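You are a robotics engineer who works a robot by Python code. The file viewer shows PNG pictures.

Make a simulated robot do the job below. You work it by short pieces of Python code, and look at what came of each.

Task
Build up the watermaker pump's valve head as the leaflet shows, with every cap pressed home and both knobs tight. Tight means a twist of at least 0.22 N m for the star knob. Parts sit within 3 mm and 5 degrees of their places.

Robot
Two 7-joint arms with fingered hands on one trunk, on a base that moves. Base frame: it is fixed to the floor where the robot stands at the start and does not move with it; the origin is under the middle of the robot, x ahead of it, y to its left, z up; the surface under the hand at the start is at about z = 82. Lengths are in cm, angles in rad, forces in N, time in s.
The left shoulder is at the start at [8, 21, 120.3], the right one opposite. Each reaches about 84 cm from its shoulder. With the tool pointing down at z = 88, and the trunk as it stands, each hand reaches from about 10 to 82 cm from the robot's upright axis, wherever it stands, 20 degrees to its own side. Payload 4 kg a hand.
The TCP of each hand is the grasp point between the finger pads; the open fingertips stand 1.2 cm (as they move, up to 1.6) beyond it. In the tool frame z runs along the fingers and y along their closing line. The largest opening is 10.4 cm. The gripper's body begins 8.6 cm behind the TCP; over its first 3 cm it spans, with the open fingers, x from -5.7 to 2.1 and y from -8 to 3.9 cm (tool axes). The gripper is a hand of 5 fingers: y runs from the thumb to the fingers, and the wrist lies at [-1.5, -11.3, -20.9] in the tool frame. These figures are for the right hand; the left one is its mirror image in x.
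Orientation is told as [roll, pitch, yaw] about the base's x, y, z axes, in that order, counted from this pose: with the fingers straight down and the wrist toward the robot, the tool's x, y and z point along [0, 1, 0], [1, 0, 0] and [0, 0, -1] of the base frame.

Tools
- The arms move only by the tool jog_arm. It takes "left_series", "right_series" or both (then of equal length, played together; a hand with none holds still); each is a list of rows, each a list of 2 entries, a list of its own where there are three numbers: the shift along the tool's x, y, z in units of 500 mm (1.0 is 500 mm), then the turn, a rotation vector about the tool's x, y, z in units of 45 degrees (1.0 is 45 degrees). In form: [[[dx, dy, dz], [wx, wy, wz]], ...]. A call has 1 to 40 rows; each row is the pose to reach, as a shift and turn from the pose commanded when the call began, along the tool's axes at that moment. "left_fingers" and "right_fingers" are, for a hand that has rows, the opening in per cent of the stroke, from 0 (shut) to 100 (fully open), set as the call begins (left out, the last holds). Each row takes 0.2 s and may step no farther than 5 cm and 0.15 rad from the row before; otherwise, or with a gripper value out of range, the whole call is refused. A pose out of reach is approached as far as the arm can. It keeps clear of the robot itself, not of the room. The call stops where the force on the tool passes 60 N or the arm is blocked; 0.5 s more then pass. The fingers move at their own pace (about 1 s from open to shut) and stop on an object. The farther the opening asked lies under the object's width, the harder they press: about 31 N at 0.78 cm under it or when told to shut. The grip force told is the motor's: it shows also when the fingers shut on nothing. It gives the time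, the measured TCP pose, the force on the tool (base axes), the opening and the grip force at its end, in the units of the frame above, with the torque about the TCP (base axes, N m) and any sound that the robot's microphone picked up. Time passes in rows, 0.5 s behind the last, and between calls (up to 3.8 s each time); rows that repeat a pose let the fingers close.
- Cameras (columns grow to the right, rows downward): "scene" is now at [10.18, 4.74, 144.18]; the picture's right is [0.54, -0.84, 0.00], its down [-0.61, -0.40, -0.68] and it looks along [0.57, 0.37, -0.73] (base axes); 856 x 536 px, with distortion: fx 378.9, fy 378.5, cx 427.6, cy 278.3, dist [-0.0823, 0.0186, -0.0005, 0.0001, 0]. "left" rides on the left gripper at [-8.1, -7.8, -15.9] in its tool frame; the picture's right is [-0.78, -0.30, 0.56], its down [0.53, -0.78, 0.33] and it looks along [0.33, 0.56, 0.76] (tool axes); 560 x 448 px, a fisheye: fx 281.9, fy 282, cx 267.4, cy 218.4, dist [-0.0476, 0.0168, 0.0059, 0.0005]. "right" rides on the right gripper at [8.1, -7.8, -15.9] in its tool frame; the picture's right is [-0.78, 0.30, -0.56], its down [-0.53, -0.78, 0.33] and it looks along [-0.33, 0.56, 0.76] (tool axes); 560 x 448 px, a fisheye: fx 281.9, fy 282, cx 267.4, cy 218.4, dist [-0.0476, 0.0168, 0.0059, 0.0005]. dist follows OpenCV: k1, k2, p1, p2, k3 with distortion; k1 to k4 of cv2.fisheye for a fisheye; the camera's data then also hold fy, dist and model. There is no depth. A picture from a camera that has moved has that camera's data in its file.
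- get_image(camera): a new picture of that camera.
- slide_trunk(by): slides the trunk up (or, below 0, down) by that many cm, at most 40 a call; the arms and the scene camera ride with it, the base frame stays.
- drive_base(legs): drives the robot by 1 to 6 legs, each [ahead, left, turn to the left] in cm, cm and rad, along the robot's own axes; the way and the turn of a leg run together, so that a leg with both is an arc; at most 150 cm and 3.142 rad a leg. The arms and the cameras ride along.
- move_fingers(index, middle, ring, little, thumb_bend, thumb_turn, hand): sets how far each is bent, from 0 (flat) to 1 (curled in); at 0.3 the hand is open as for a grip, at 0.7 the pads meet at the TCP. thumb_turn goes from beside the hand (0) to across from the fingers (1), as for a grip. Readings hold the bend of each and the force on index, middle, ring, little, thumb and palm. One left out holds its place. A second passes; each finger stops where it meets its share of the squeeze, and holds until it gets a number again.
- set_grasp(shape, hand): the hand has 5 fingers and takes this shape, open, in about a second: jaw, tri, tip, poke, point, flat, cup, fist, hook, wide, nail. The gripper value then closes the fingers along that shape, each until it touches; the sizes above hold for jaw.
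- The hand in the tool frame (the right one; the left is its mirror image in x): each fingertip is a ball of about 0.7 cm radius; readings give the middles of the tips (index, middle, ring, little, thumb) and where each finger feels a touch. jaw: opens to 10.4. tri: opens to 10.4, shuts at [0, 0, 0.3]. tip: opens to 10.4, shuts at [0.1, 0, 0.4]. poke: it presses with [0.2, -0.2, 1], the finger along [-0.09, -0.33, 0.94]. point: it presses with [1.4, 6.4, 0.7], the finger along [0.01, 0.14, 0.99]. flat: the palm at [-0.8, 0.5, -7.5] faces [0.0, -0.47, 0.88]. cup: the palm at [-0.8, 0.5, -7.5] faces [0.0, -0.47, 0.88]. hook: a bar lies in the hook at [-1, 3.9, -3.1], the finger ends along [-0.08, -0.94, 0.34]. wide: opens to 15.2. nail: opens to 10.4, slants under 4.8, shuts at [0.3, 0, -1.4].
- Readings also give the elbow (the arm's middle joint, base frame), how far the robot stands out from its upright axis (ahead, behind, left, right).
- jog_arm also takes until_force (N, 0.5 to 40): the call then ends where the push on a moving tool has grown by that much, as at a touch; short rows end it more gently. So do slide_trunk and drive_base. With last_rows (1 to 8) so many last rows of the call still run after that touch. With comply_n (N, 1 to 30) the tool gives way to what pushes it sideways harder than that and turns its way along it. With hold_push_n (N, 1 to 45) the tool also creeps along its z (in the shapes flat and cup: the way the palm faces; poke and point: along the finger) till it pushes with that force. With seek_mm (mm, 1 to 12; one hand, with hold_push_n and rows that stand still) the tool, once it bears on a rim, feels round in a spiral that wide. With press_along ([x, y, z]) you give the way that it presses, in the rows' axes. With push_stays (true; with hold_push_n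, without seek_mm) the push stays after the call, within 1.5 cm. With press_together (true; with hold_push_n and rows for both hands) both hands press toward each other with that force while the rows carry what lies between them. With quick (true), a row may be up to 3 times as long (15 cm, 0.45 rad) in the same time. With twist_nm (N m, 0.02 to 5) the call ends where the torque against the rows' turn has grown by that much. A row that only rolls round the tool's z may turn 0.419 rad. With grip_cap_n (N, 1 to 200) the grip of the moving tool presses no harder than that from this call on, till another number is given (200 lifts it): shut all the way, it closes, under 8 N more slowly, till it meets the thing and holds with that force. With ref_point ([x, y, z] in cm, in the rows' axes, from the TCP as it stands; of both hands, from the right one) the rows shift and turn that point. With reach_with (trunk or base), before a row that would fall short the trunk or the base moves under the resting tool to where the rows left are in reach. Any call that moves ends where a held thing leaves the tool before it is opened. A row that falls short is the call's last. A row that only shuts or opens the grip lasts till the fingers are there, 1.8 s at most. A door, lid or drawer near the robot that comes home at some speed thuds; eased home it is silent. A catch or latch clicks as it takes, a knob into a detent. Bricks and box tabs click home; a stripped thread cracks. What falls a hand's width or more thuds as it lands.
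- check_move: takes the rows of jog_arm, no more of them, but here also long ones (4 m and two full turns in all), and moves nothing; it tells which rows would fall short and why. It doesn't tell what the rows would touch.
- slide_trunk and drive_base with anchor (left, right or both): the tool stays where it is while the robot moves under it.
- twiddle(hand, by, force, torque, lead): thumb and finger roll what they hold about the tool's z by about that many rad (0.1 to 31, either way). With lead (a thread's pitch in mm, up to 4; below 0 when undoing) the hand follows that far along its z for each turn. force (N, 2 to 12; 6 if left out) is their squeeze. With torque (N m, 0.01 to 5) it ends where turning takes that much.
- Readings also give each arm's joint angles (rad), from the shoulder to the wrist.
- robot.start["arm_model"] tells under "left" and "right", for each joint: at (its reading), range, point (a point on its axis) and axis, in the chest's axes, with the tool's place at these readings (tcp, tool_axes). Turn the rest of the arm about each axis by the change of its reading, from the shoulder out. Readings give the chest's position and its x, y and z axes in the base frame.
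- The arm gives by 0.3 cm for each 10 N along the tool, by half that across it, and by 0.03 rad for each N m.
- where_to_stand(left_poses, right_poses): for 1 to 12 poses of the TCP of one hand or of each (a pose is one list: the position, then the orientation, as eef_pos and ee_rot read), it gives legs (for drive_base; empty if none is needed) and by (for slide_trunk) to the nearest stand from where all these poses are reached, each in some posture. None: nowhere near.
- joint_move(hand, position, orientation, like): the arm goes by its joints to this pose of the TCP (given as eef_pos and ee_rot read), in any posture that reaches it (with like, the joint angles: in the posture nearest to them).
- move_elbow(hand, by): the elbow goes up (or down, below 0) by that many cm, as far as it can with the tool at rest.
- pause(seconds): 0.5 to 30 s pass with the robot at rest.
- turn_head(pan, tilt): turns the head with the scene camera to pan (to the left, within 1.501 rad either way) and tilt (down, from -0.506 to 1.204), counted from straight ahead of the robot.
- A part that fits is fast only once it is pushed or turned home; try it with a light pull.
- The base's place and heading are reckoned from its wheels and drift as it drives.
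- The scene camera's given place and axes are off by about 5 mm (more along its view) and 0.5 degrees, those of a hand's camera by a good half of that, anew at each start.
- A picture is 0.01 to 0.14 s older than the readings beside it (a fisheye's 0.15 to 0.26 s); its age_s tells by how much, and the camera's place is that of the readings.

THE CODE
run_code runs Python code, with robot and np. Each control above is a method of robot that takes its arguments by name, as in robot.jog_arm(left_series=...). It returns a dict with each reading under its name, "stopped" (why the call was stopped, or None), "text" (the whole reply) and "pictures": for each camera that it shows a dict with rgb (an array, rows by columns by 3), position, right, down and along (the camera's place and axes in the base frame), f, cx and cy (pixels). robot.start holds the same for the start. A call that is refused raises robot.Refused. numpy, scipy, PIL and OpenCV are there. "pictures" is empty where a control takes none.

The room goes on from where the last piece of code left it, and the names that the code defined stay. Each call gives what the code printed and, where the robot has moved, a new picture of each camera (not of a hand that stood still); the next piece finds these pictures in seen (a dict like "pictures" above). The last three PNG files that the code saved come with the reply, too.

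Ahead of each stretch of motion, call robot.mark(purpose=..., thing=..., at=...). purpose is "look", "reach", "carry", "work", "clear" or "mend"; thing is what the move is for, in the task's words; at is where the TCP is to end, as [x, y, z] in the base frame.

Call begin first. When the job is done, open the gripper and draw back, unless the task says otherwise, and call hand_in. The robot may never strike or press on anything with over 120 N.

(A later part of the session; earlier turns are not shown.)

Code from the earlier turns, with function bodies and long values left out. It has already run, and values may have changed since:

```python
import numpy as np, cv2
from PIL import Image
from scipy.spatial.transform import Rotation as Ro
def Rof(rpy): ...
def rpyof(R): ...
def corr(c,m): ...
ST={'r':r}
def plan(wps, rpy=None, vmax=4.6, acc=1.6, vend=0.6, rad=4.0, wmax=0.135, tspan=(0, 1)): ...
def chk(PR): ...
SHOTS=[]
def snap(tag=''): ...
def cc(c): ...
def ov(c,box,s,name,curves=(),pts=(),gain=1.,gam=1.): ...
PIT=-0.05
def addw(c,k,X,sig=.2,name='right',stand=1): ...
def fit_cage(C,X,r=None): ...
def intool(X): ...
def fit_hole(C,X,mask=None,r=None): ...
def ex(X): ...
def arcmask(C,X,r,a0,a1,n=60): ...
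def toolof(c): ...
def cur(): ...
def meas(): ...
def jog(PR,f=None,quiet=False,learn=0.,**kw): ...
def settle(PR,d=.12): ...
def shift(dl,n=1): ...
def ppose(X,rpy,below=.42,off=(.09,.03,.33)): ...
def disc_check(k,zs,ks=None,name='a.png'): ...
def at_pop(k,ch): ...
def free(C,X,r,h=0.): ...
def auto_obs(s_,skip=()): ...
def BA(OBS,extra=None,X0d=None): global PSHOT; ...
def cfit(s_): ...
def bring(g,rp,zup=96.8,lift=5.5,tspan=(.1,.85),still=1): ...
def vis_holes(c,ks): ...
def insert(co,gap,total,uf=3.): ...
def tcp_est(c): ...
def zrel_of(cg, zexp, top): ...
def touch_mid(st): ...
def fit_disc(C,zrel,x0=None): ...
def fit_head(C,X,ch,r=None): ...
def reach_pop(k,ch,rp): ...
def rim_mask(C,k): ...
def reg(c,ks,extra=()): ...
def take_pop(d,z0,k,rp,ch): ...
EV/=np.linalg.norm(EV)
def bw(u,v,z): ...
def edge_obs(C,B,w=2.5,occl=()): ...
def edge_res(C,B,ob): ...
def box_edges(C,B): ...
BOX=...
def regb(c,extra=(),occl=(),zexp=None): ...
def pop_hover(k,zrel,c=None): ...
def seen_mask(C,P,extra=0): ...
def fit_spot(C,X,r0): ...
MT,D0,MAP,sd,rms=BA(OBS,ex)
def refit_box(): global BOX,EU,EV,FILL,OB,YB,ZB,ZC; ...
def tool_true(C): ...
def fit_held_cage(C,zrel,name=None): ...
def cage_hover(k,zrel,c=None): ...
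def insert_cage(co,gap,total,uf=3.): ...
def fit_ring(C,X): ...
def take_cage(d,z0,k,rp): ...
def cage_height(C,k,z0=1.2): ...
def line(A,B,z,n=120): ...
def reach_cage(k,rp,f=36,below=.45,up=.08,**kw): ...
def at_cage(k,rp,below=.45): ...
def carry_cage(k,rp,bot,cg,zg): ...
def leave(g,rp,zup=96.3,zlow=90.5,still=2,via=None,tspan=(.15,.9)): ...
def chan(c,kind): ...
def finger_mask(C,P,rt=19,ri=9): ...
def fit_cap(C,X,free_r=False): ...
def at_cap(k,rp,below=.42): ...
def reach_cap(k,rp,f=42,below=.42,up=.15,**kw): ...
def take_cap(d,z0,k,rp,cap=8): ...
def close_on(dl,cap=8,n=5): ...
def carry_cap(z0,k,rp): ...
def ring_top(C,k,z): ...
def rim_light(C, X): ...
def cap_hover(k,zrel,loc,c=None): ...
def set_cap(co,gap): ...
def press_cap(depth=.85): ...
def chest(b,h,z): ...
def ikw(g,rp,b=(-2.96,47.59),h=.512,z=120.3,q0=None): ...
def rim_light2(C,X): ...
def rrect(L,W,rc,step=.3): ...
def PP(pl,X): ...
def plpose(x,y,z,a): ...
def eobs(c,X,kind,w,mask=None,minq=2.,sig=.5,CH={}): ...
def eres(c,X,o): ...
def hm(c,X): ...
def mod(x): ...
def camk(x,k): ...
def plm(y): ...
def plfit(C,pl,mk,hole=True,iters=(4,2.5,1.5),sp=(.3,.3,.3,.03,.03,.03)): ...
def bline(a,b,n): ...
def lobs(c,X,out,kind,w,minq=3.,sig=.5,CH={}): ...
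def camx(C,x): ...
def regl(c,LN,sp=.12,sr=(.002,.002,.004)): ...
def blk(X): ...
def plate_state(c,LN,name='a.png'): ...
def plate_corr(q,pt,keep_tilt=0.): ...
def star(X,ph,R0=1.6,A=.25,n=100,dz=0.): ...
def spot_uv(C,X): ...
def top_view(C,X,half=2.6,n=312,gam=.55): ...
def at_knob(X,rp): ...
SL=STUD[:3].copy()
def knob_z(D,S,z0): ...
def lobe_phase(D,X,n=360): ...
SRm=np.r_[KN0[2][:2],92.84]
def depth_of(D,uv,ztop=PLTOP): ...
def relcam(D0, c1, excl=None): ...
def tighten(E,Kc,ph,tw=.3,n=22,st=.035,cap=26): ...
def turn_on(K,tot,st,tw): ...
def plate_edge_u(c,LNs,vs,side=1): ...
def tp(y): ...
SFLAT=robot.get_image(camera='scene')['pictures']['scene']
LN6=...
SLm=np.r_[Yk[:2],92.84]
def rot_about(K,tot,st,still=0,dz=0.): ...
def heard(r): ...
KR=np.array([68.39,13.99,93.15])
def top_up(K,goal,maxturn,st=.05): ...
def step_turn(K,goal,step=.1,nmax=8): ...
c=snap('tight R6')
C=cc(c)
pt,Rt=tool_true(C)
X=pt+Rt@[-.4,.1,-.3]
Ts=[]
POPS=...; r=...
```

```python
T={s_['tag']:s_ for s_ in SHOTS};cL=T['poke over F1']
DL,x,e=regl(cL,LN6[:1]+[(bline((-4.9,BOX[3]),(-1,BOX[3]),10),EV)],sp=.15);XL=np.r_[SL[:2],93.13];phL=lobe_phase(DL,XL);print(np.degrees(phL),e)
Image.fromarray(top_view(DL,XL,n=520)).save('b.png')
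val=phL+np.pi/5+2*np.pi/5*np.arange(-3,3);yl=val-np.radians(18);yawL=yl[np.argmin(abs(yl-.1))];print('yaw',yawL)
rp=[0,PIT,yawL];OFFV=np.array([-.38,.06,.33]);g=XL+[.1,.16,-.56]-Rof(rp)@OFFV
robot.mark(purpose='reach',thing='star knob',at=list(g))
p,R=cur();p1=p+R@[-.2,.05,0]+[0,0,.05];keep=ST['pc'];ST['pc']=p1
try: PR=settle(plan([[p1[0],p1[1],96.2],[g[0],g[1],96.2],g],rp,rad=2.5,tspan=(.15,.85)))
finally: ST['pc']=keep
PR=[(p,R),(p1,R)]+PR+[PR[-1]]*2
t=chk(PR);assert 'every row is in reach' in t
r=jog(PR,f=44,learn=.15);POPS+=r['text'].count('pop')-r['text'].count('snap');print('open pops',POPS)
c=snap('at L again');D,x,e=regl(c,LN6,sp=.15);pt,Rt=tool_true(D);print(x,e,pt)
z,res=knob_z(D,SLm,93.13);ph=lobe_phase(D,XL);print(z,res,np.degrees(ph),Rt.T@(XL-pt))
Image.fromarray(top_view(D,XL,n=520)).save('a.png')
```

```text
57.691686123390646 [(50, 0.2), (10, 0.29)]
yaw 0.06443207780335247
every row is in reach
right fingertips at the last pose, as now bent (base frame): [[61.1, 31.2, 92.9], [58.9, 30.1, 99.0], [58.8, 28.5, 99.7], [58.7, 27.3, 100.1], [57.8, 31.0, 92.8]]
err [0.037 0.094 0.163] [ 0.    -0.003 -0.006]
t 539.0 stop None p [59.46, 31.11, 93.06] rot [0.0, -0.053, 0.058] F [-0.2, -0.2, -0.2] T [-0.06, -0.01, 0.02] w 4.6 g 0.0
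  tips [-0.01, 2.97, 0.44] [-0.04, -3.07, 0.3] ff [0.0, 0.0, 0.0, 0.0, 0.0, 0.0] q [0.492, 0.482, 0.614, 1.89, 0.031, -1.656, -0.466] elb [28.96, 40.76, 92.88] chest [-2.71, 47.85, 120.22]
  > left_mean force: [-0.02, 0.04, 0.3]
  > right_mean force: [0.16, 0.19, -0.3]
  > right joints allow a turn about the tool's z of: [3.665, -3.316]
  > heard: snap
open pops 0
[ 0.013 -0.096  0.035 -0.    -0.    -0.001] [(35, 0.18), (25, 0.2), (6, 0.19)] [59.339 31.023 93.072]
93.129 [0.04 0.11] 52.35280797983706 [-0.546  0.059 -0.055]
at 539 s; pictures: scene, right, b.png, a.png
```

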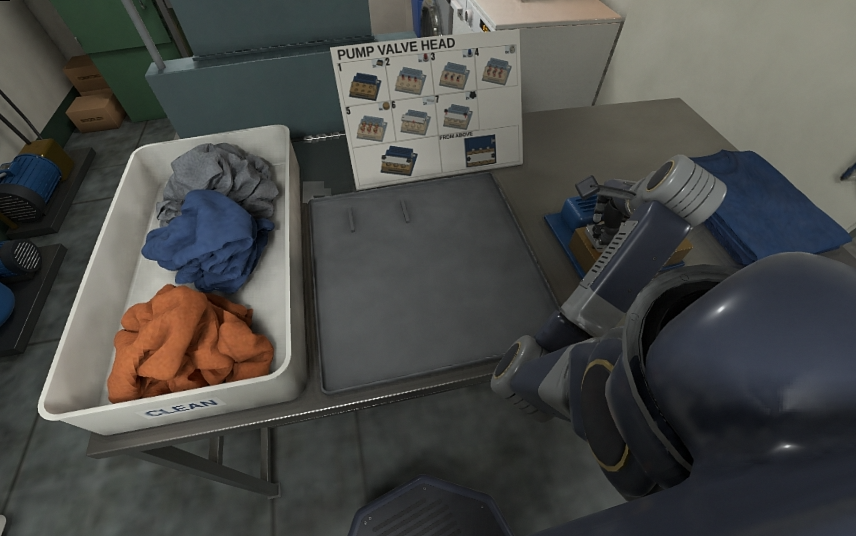

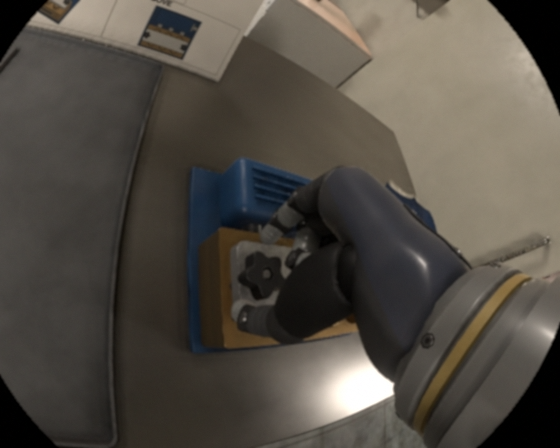

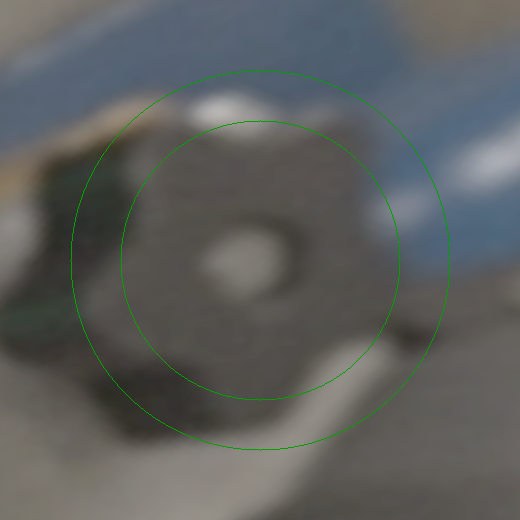

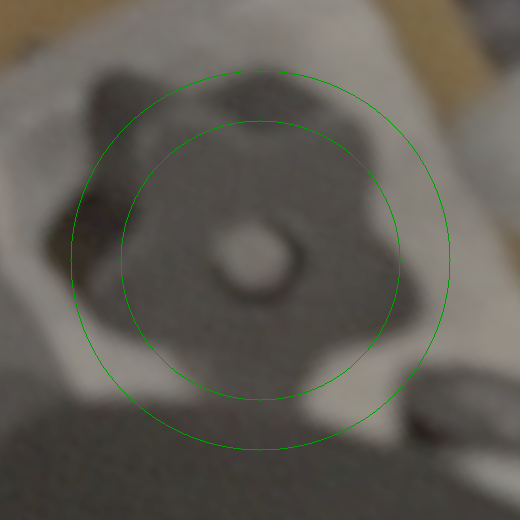

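```python
robot.mark(purpose='work',thing='star knob',at=[59.5,30.9,92.9])
p,R=cur();KL=p+XL-pt;da=ph-np.pi/5-np.radians(18)-rpyof(Rt)[2];R1=Ro.from_rotvec([0,0,da]).as_matrix()@R;p1=KL-[0,0,.56]-R1@OFFV;print(da,p1-p,KL)
PR=[(p1,R1)]*4
for i in range(1,7):
    Q=Ro.from_rotvec([0,0,-.06*i]).as_matrix();PR.append((KL+Q@(p1-KL),Q@R1))
r=jog(PR,f=0,grip_cap_n=26,twist_nm=.32);POPS+=r['text'].count('pop')-r['text'].count('snap')
Ts=[r['right_wrist_torque'][2]]
if not r['stopped']:
    for i in range(8):
        r=step_turn(KL,.3,step=.2 if Ts[-1]<.22 else .12,nmax=1);POPS+=r['text'].count('pop')-r['text'].count('snap');Ts.append(r['right_wrist_torque'][2])
        if np.mean(Ts[-2:])>=.295 or Ts[-1]>.33 or np.linalg.norm(r['right_wrist_force'])>12: break
print('open pops',POPS)
c=snap('tight L2');C=cc(c);pt,Rt=tool_true(C);X=pt+Rt@[-.38,.06,-.25]
Image.fromarray(top_view(C,X,n=520)).save('a.png');print(np.degrees(lobe_phase(C,X)))
```

```text
-0.08258081330857459 [ 0.016 -0.161 -0.176] [59.527 30.521 93.036]
err [0.023 0.318 0.068] [ 0.001 -0.001  0.002]
t 541.4 stop None p [59.62, 31.22, 92.87] rot [0.001, -0.051, -0.377] F [0.9, 4.8, 0.1] T [0.06, 0.0, 0.18] w 2.12 g 25.8
  tips [0.12, 1.51, 0.29] [-0.51, -1.79, 0.21] ff [23.4, 0.0, 0.1, 0.1, 23.5, 0.0] q [0.34, 0.449, 0.581, 1.913, -0.323, -1.571, 0.014] elb [27.37, 42.62, 92.08] chest [-2.56, 48.09, 120.17]
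  > right_touch: [[-0.09, 1.3, 0.52], -, -, -, [-0.25, -1.39, 0.15]]
  > right joints allow a turn about the tool's z of: [3.142, -3.84]
  > heard: pop
542.4 None yaw -0.576 T 0.23 about knob 0.229 F [ 2.8  6.9 -0.1] w 2.02 [-0.19, 1.38, 0.69] [-0.41, -1.24, 0.17] []
543.0 None yaw -0.692 T 0.26 about knob 0.277 F [1.7 7.4 0.6] w 2.02 [-0.24, 1.38, 0.68] [-0.42, -1.34, 0.27] []
543.7 None yaw -0.812 T 0.28 about knob 0.279 F [ 4.7  4.8 -0.4] w 2.02 [-0.14, 1.35, 0.66] [-0.3, -1.3, 0.12] []
544.8 None yaw -0.933 T 0.34 about knob 0.346 F [ 4.4  6.5 -0.4] w 2.03 [-0.14, 1.38, 0.81] [-0.43, -1.32, 0.17] []
open pops 1
15.636066714309766
at 545 s; pictures: scene, right, a.png
```

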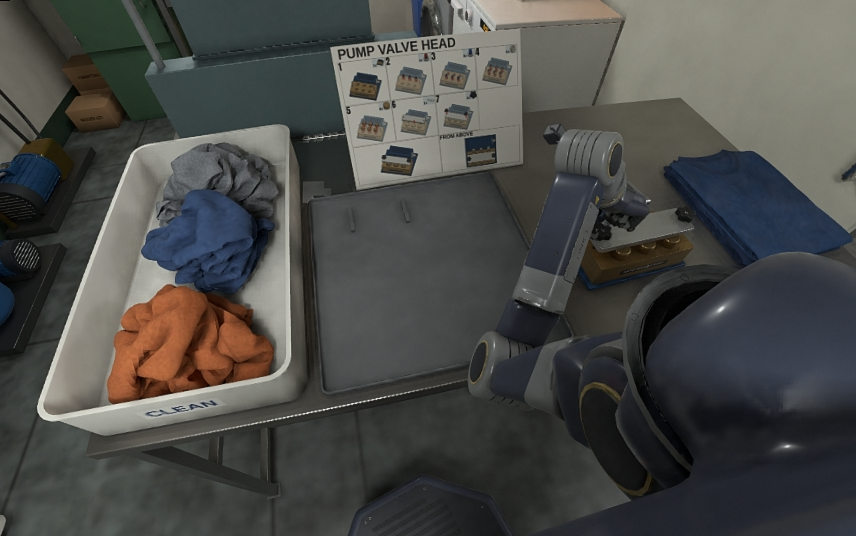

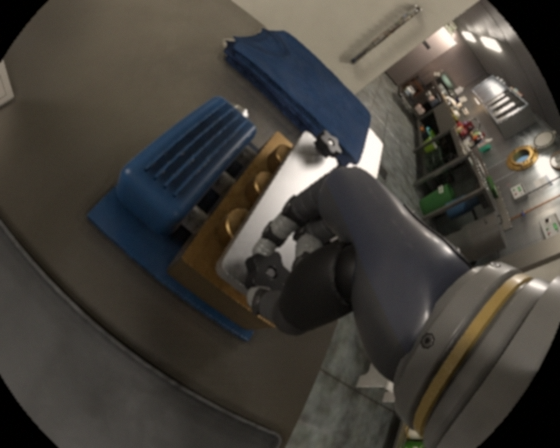

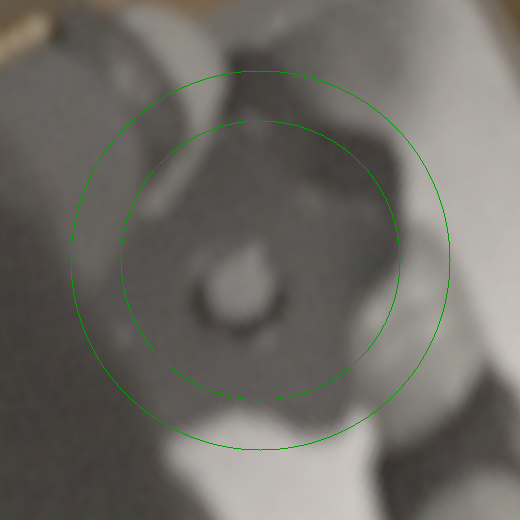

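```python
g=np.array([47.,42.,103.]);rp=[0,PIT,-.45]
robot.mark(purpose='clear',thing='star knob',at=list(g))
p,R=cur();p1=p+[0,0,.05];keep=ST['pc'];ST['pc']=p1
try: PR=plan([[p1[0],p1[1],98.],g],rp,rad=3,tspan=(.25,1))
finally: ST['pc']=keep
PR=[(p,R),(p1,R)]+PR+[PR[-1]]
t=chk(PR);assert 'every row is in reach' in t
r=jog(PR,f=100);POPS+=r['text'].count('pop')-r['text'].count('snap');print('open pops',POPS)
c=snap('final');s=robot.get_image(camera='scene')['pictures']['scene'];SFIN=s
Image.fromarray(np.vstack([ov(S_,(570,190,710,280),9,None,gam=.7) for S_ in(SFLAT,s)])).save('a.png')
```

```text
every row is in reach
right fingertips at the last pose, as now bent (base frame): [[48.5, 41.6, 102.9], [46.1, 41.5, 109.0], [45.3, 40.1, 109.7], [44.6, 39.2, 110.1], [45.3, 42.2, 102.8]]
err [0.15 0.11 0.13] [-0.002 -0.    -0.009]
t 553.6 stop None p [47.15, 42.11, 103.13] rot [-0.002, -0.051, -0.459] F [-0.5, 0.5, 0.8] T [0.0, 0.0, 0.05] w 9.7 g 0.1
  tips [-0.01, 5.8, 0.12] [-0.02, -5.92, 0.12] ff [0.0, 0.0, 0.0, 0.0, 0.0, 0.0] q [-0.37, 0.719, 0.689, 2.313, -1.061, -1.955, -0.03] elb [24.39, 54.24, 96.41] chest [-2.73, 47.93, 120.24]
  > right joints allow a turn about the tool's z of: [3.316, -2.443]
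  > heard: snap
open pops 0
at 555 s; pictures: scene, right, a.png
```

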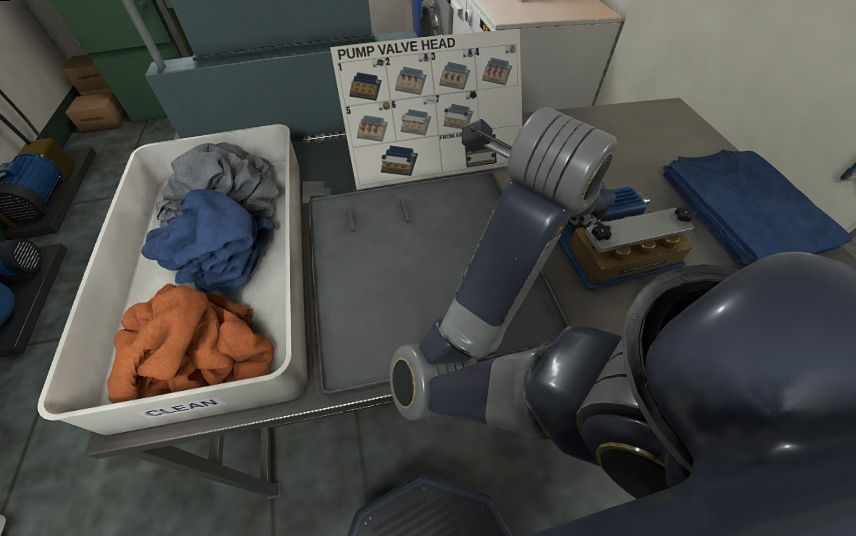

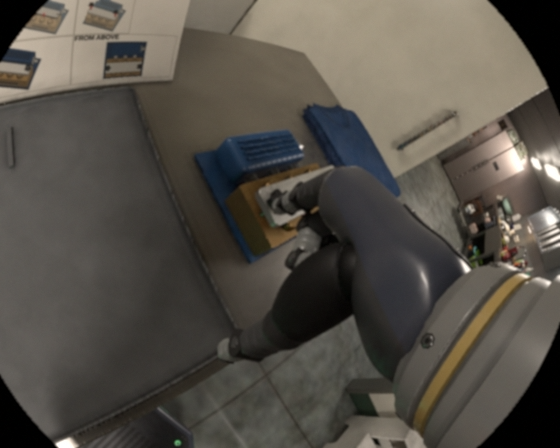

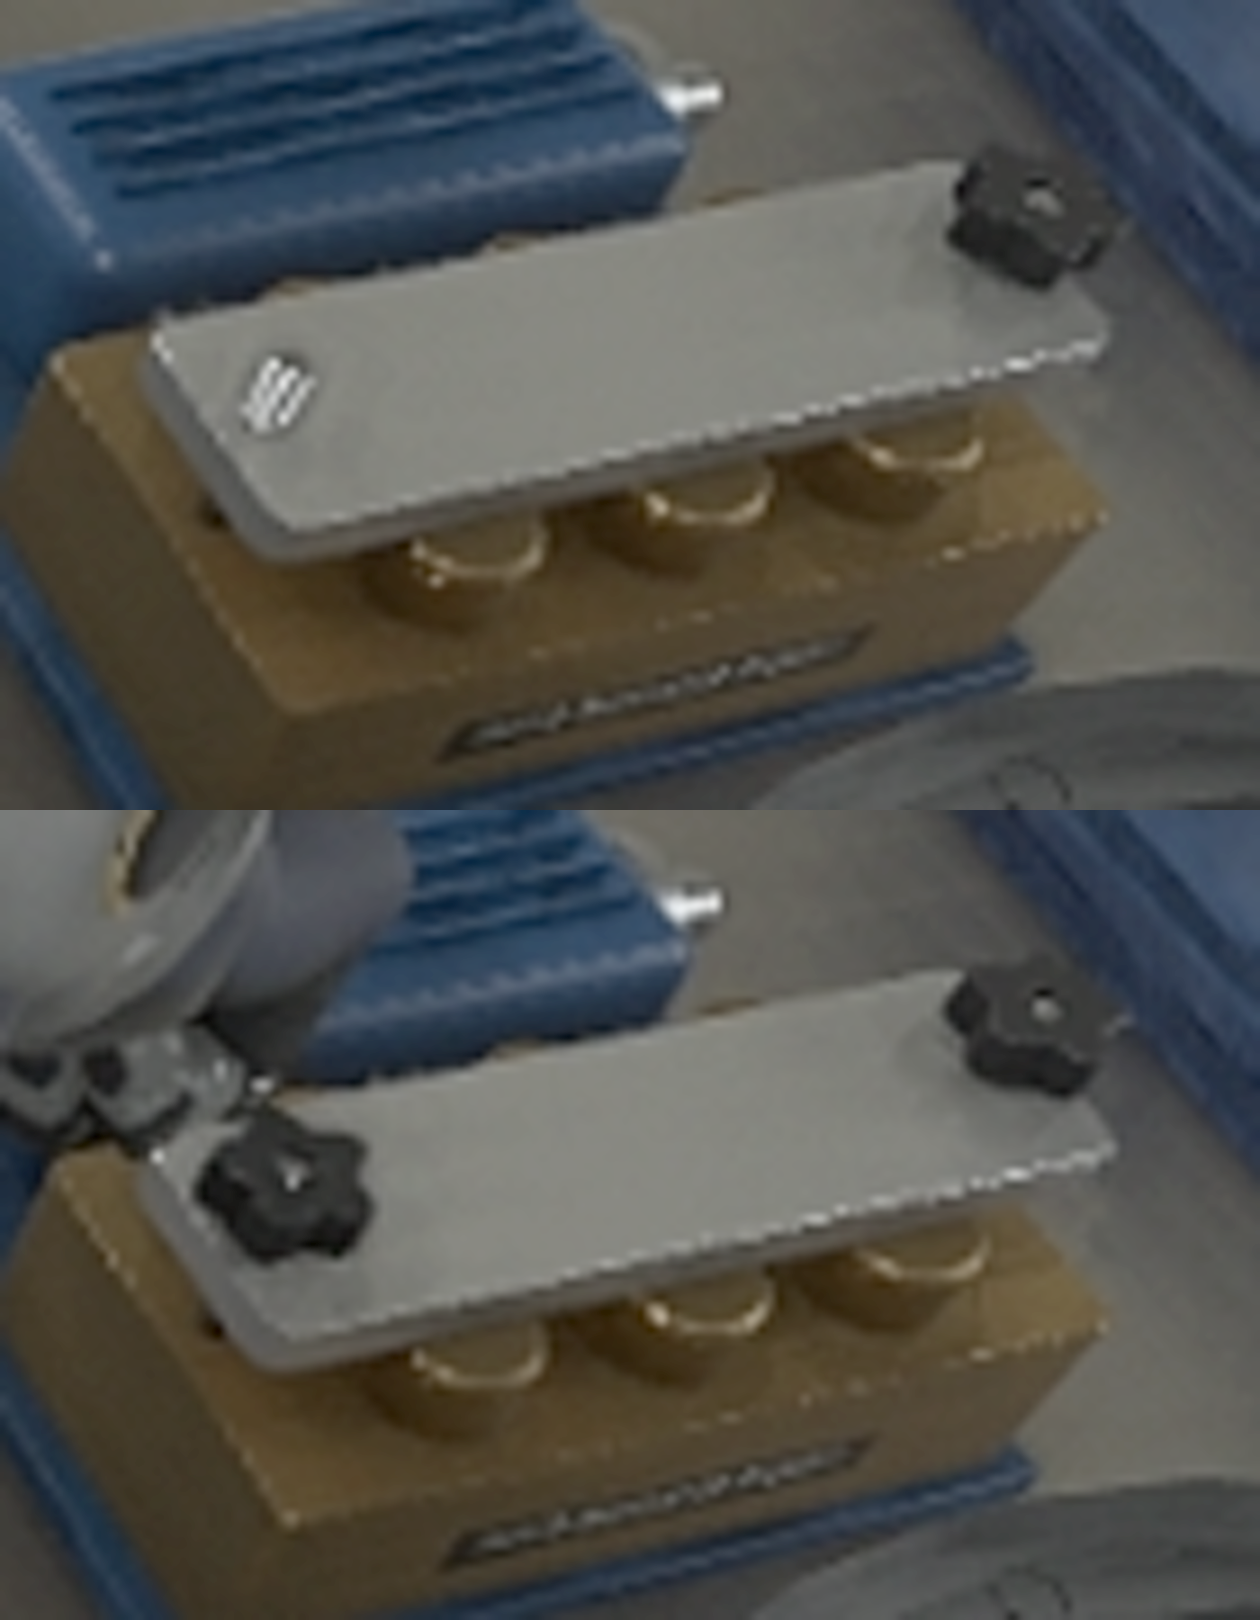

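```python
r=robot.pause(seconds=6);ST['r']=r;print(heard(r),r['right_wrist_force'],r['right_width'],r['left_width'])
s=robot.get_image(camera='scene')['pictures']['scene']
T_=[]
for S_ in(SFIN,s):
    S=corr(S_,MT['scene']) if 'scene' in MT else S_
    for X in(np.r_[SL[:2],93.1],np.r_[SRm[:2],93.1]):
        X=X+[.05,.1,0];T_.append(top_view(S,X,n=312));print(round(np.degrees(lobe_phase(S,X))),end=' ')
Image.fromarray(np.hstack(T_)).save('a.png')
ov(s,(540,170,720,300),7,'b.png',gam=.75)
c=snap('final 2');ov(c,(0,0,200,110),6,'c.png');
```

```text
[] [-0.2, -0.3, -0.6] 9.7 10.39
21 65 21 61
at 566 s; pictures: scene, a.png, b.png, c.png
```

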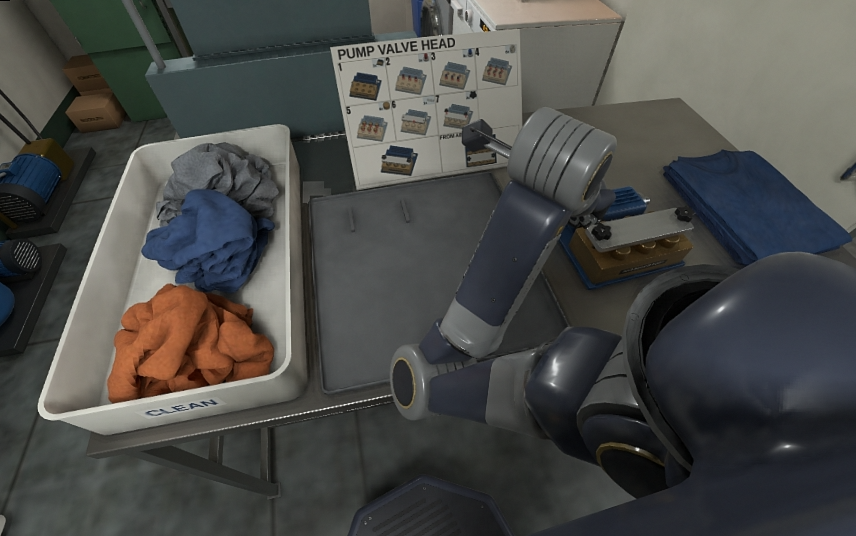

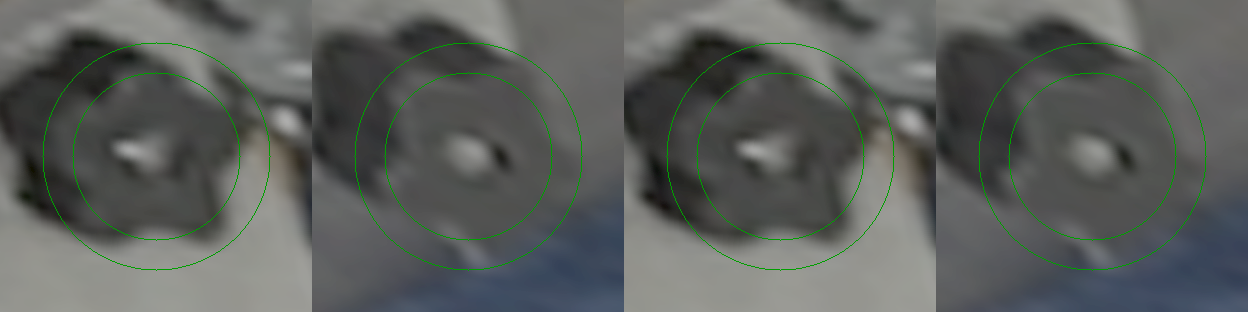

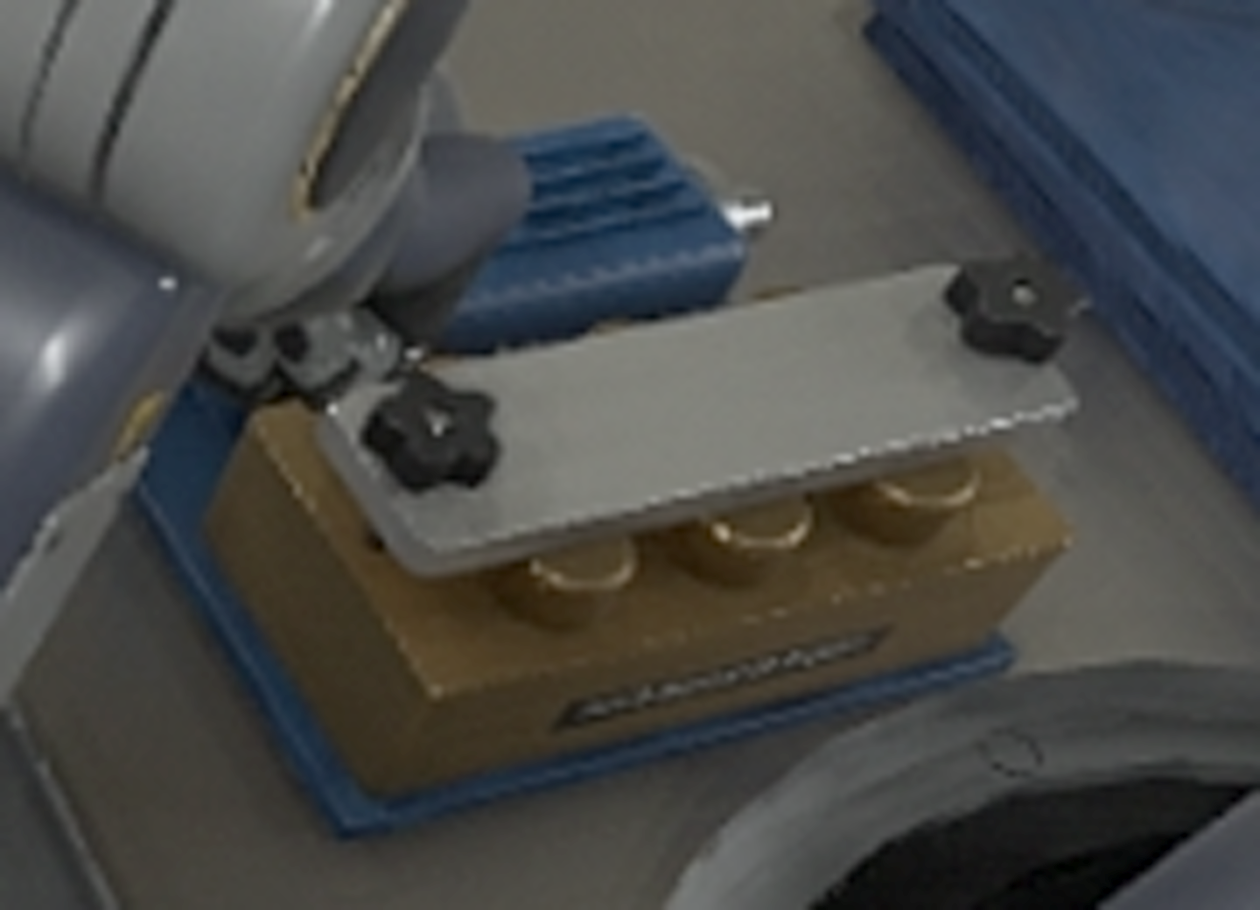

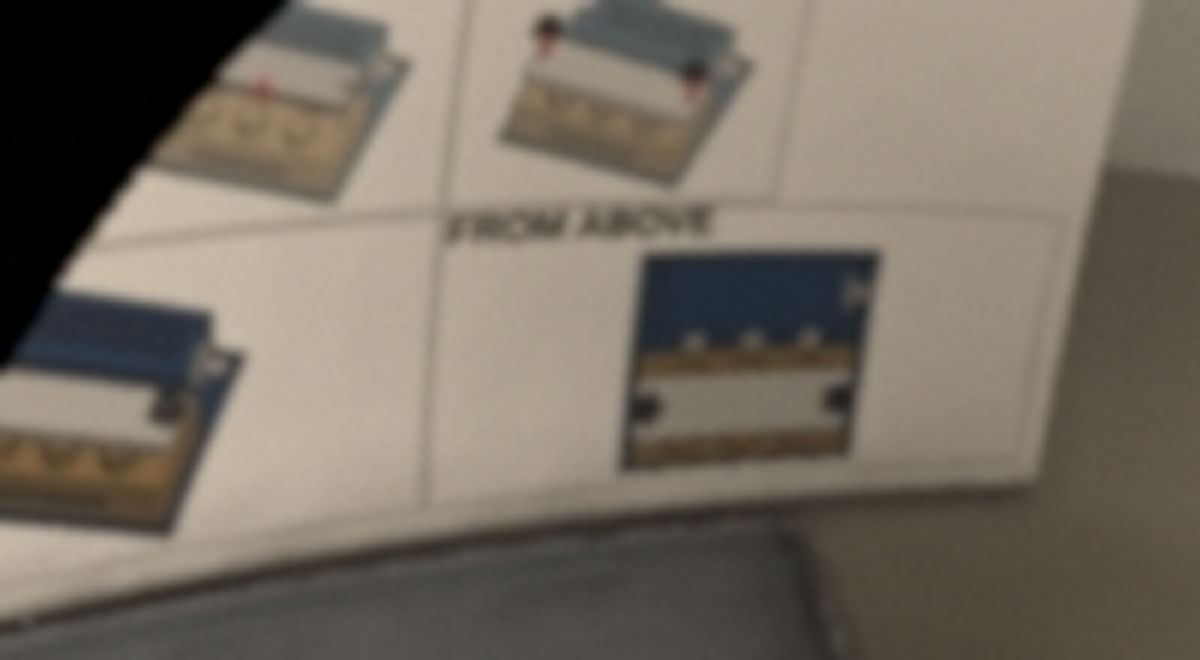

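Request:
hand_in()

```text
Handed in.
```

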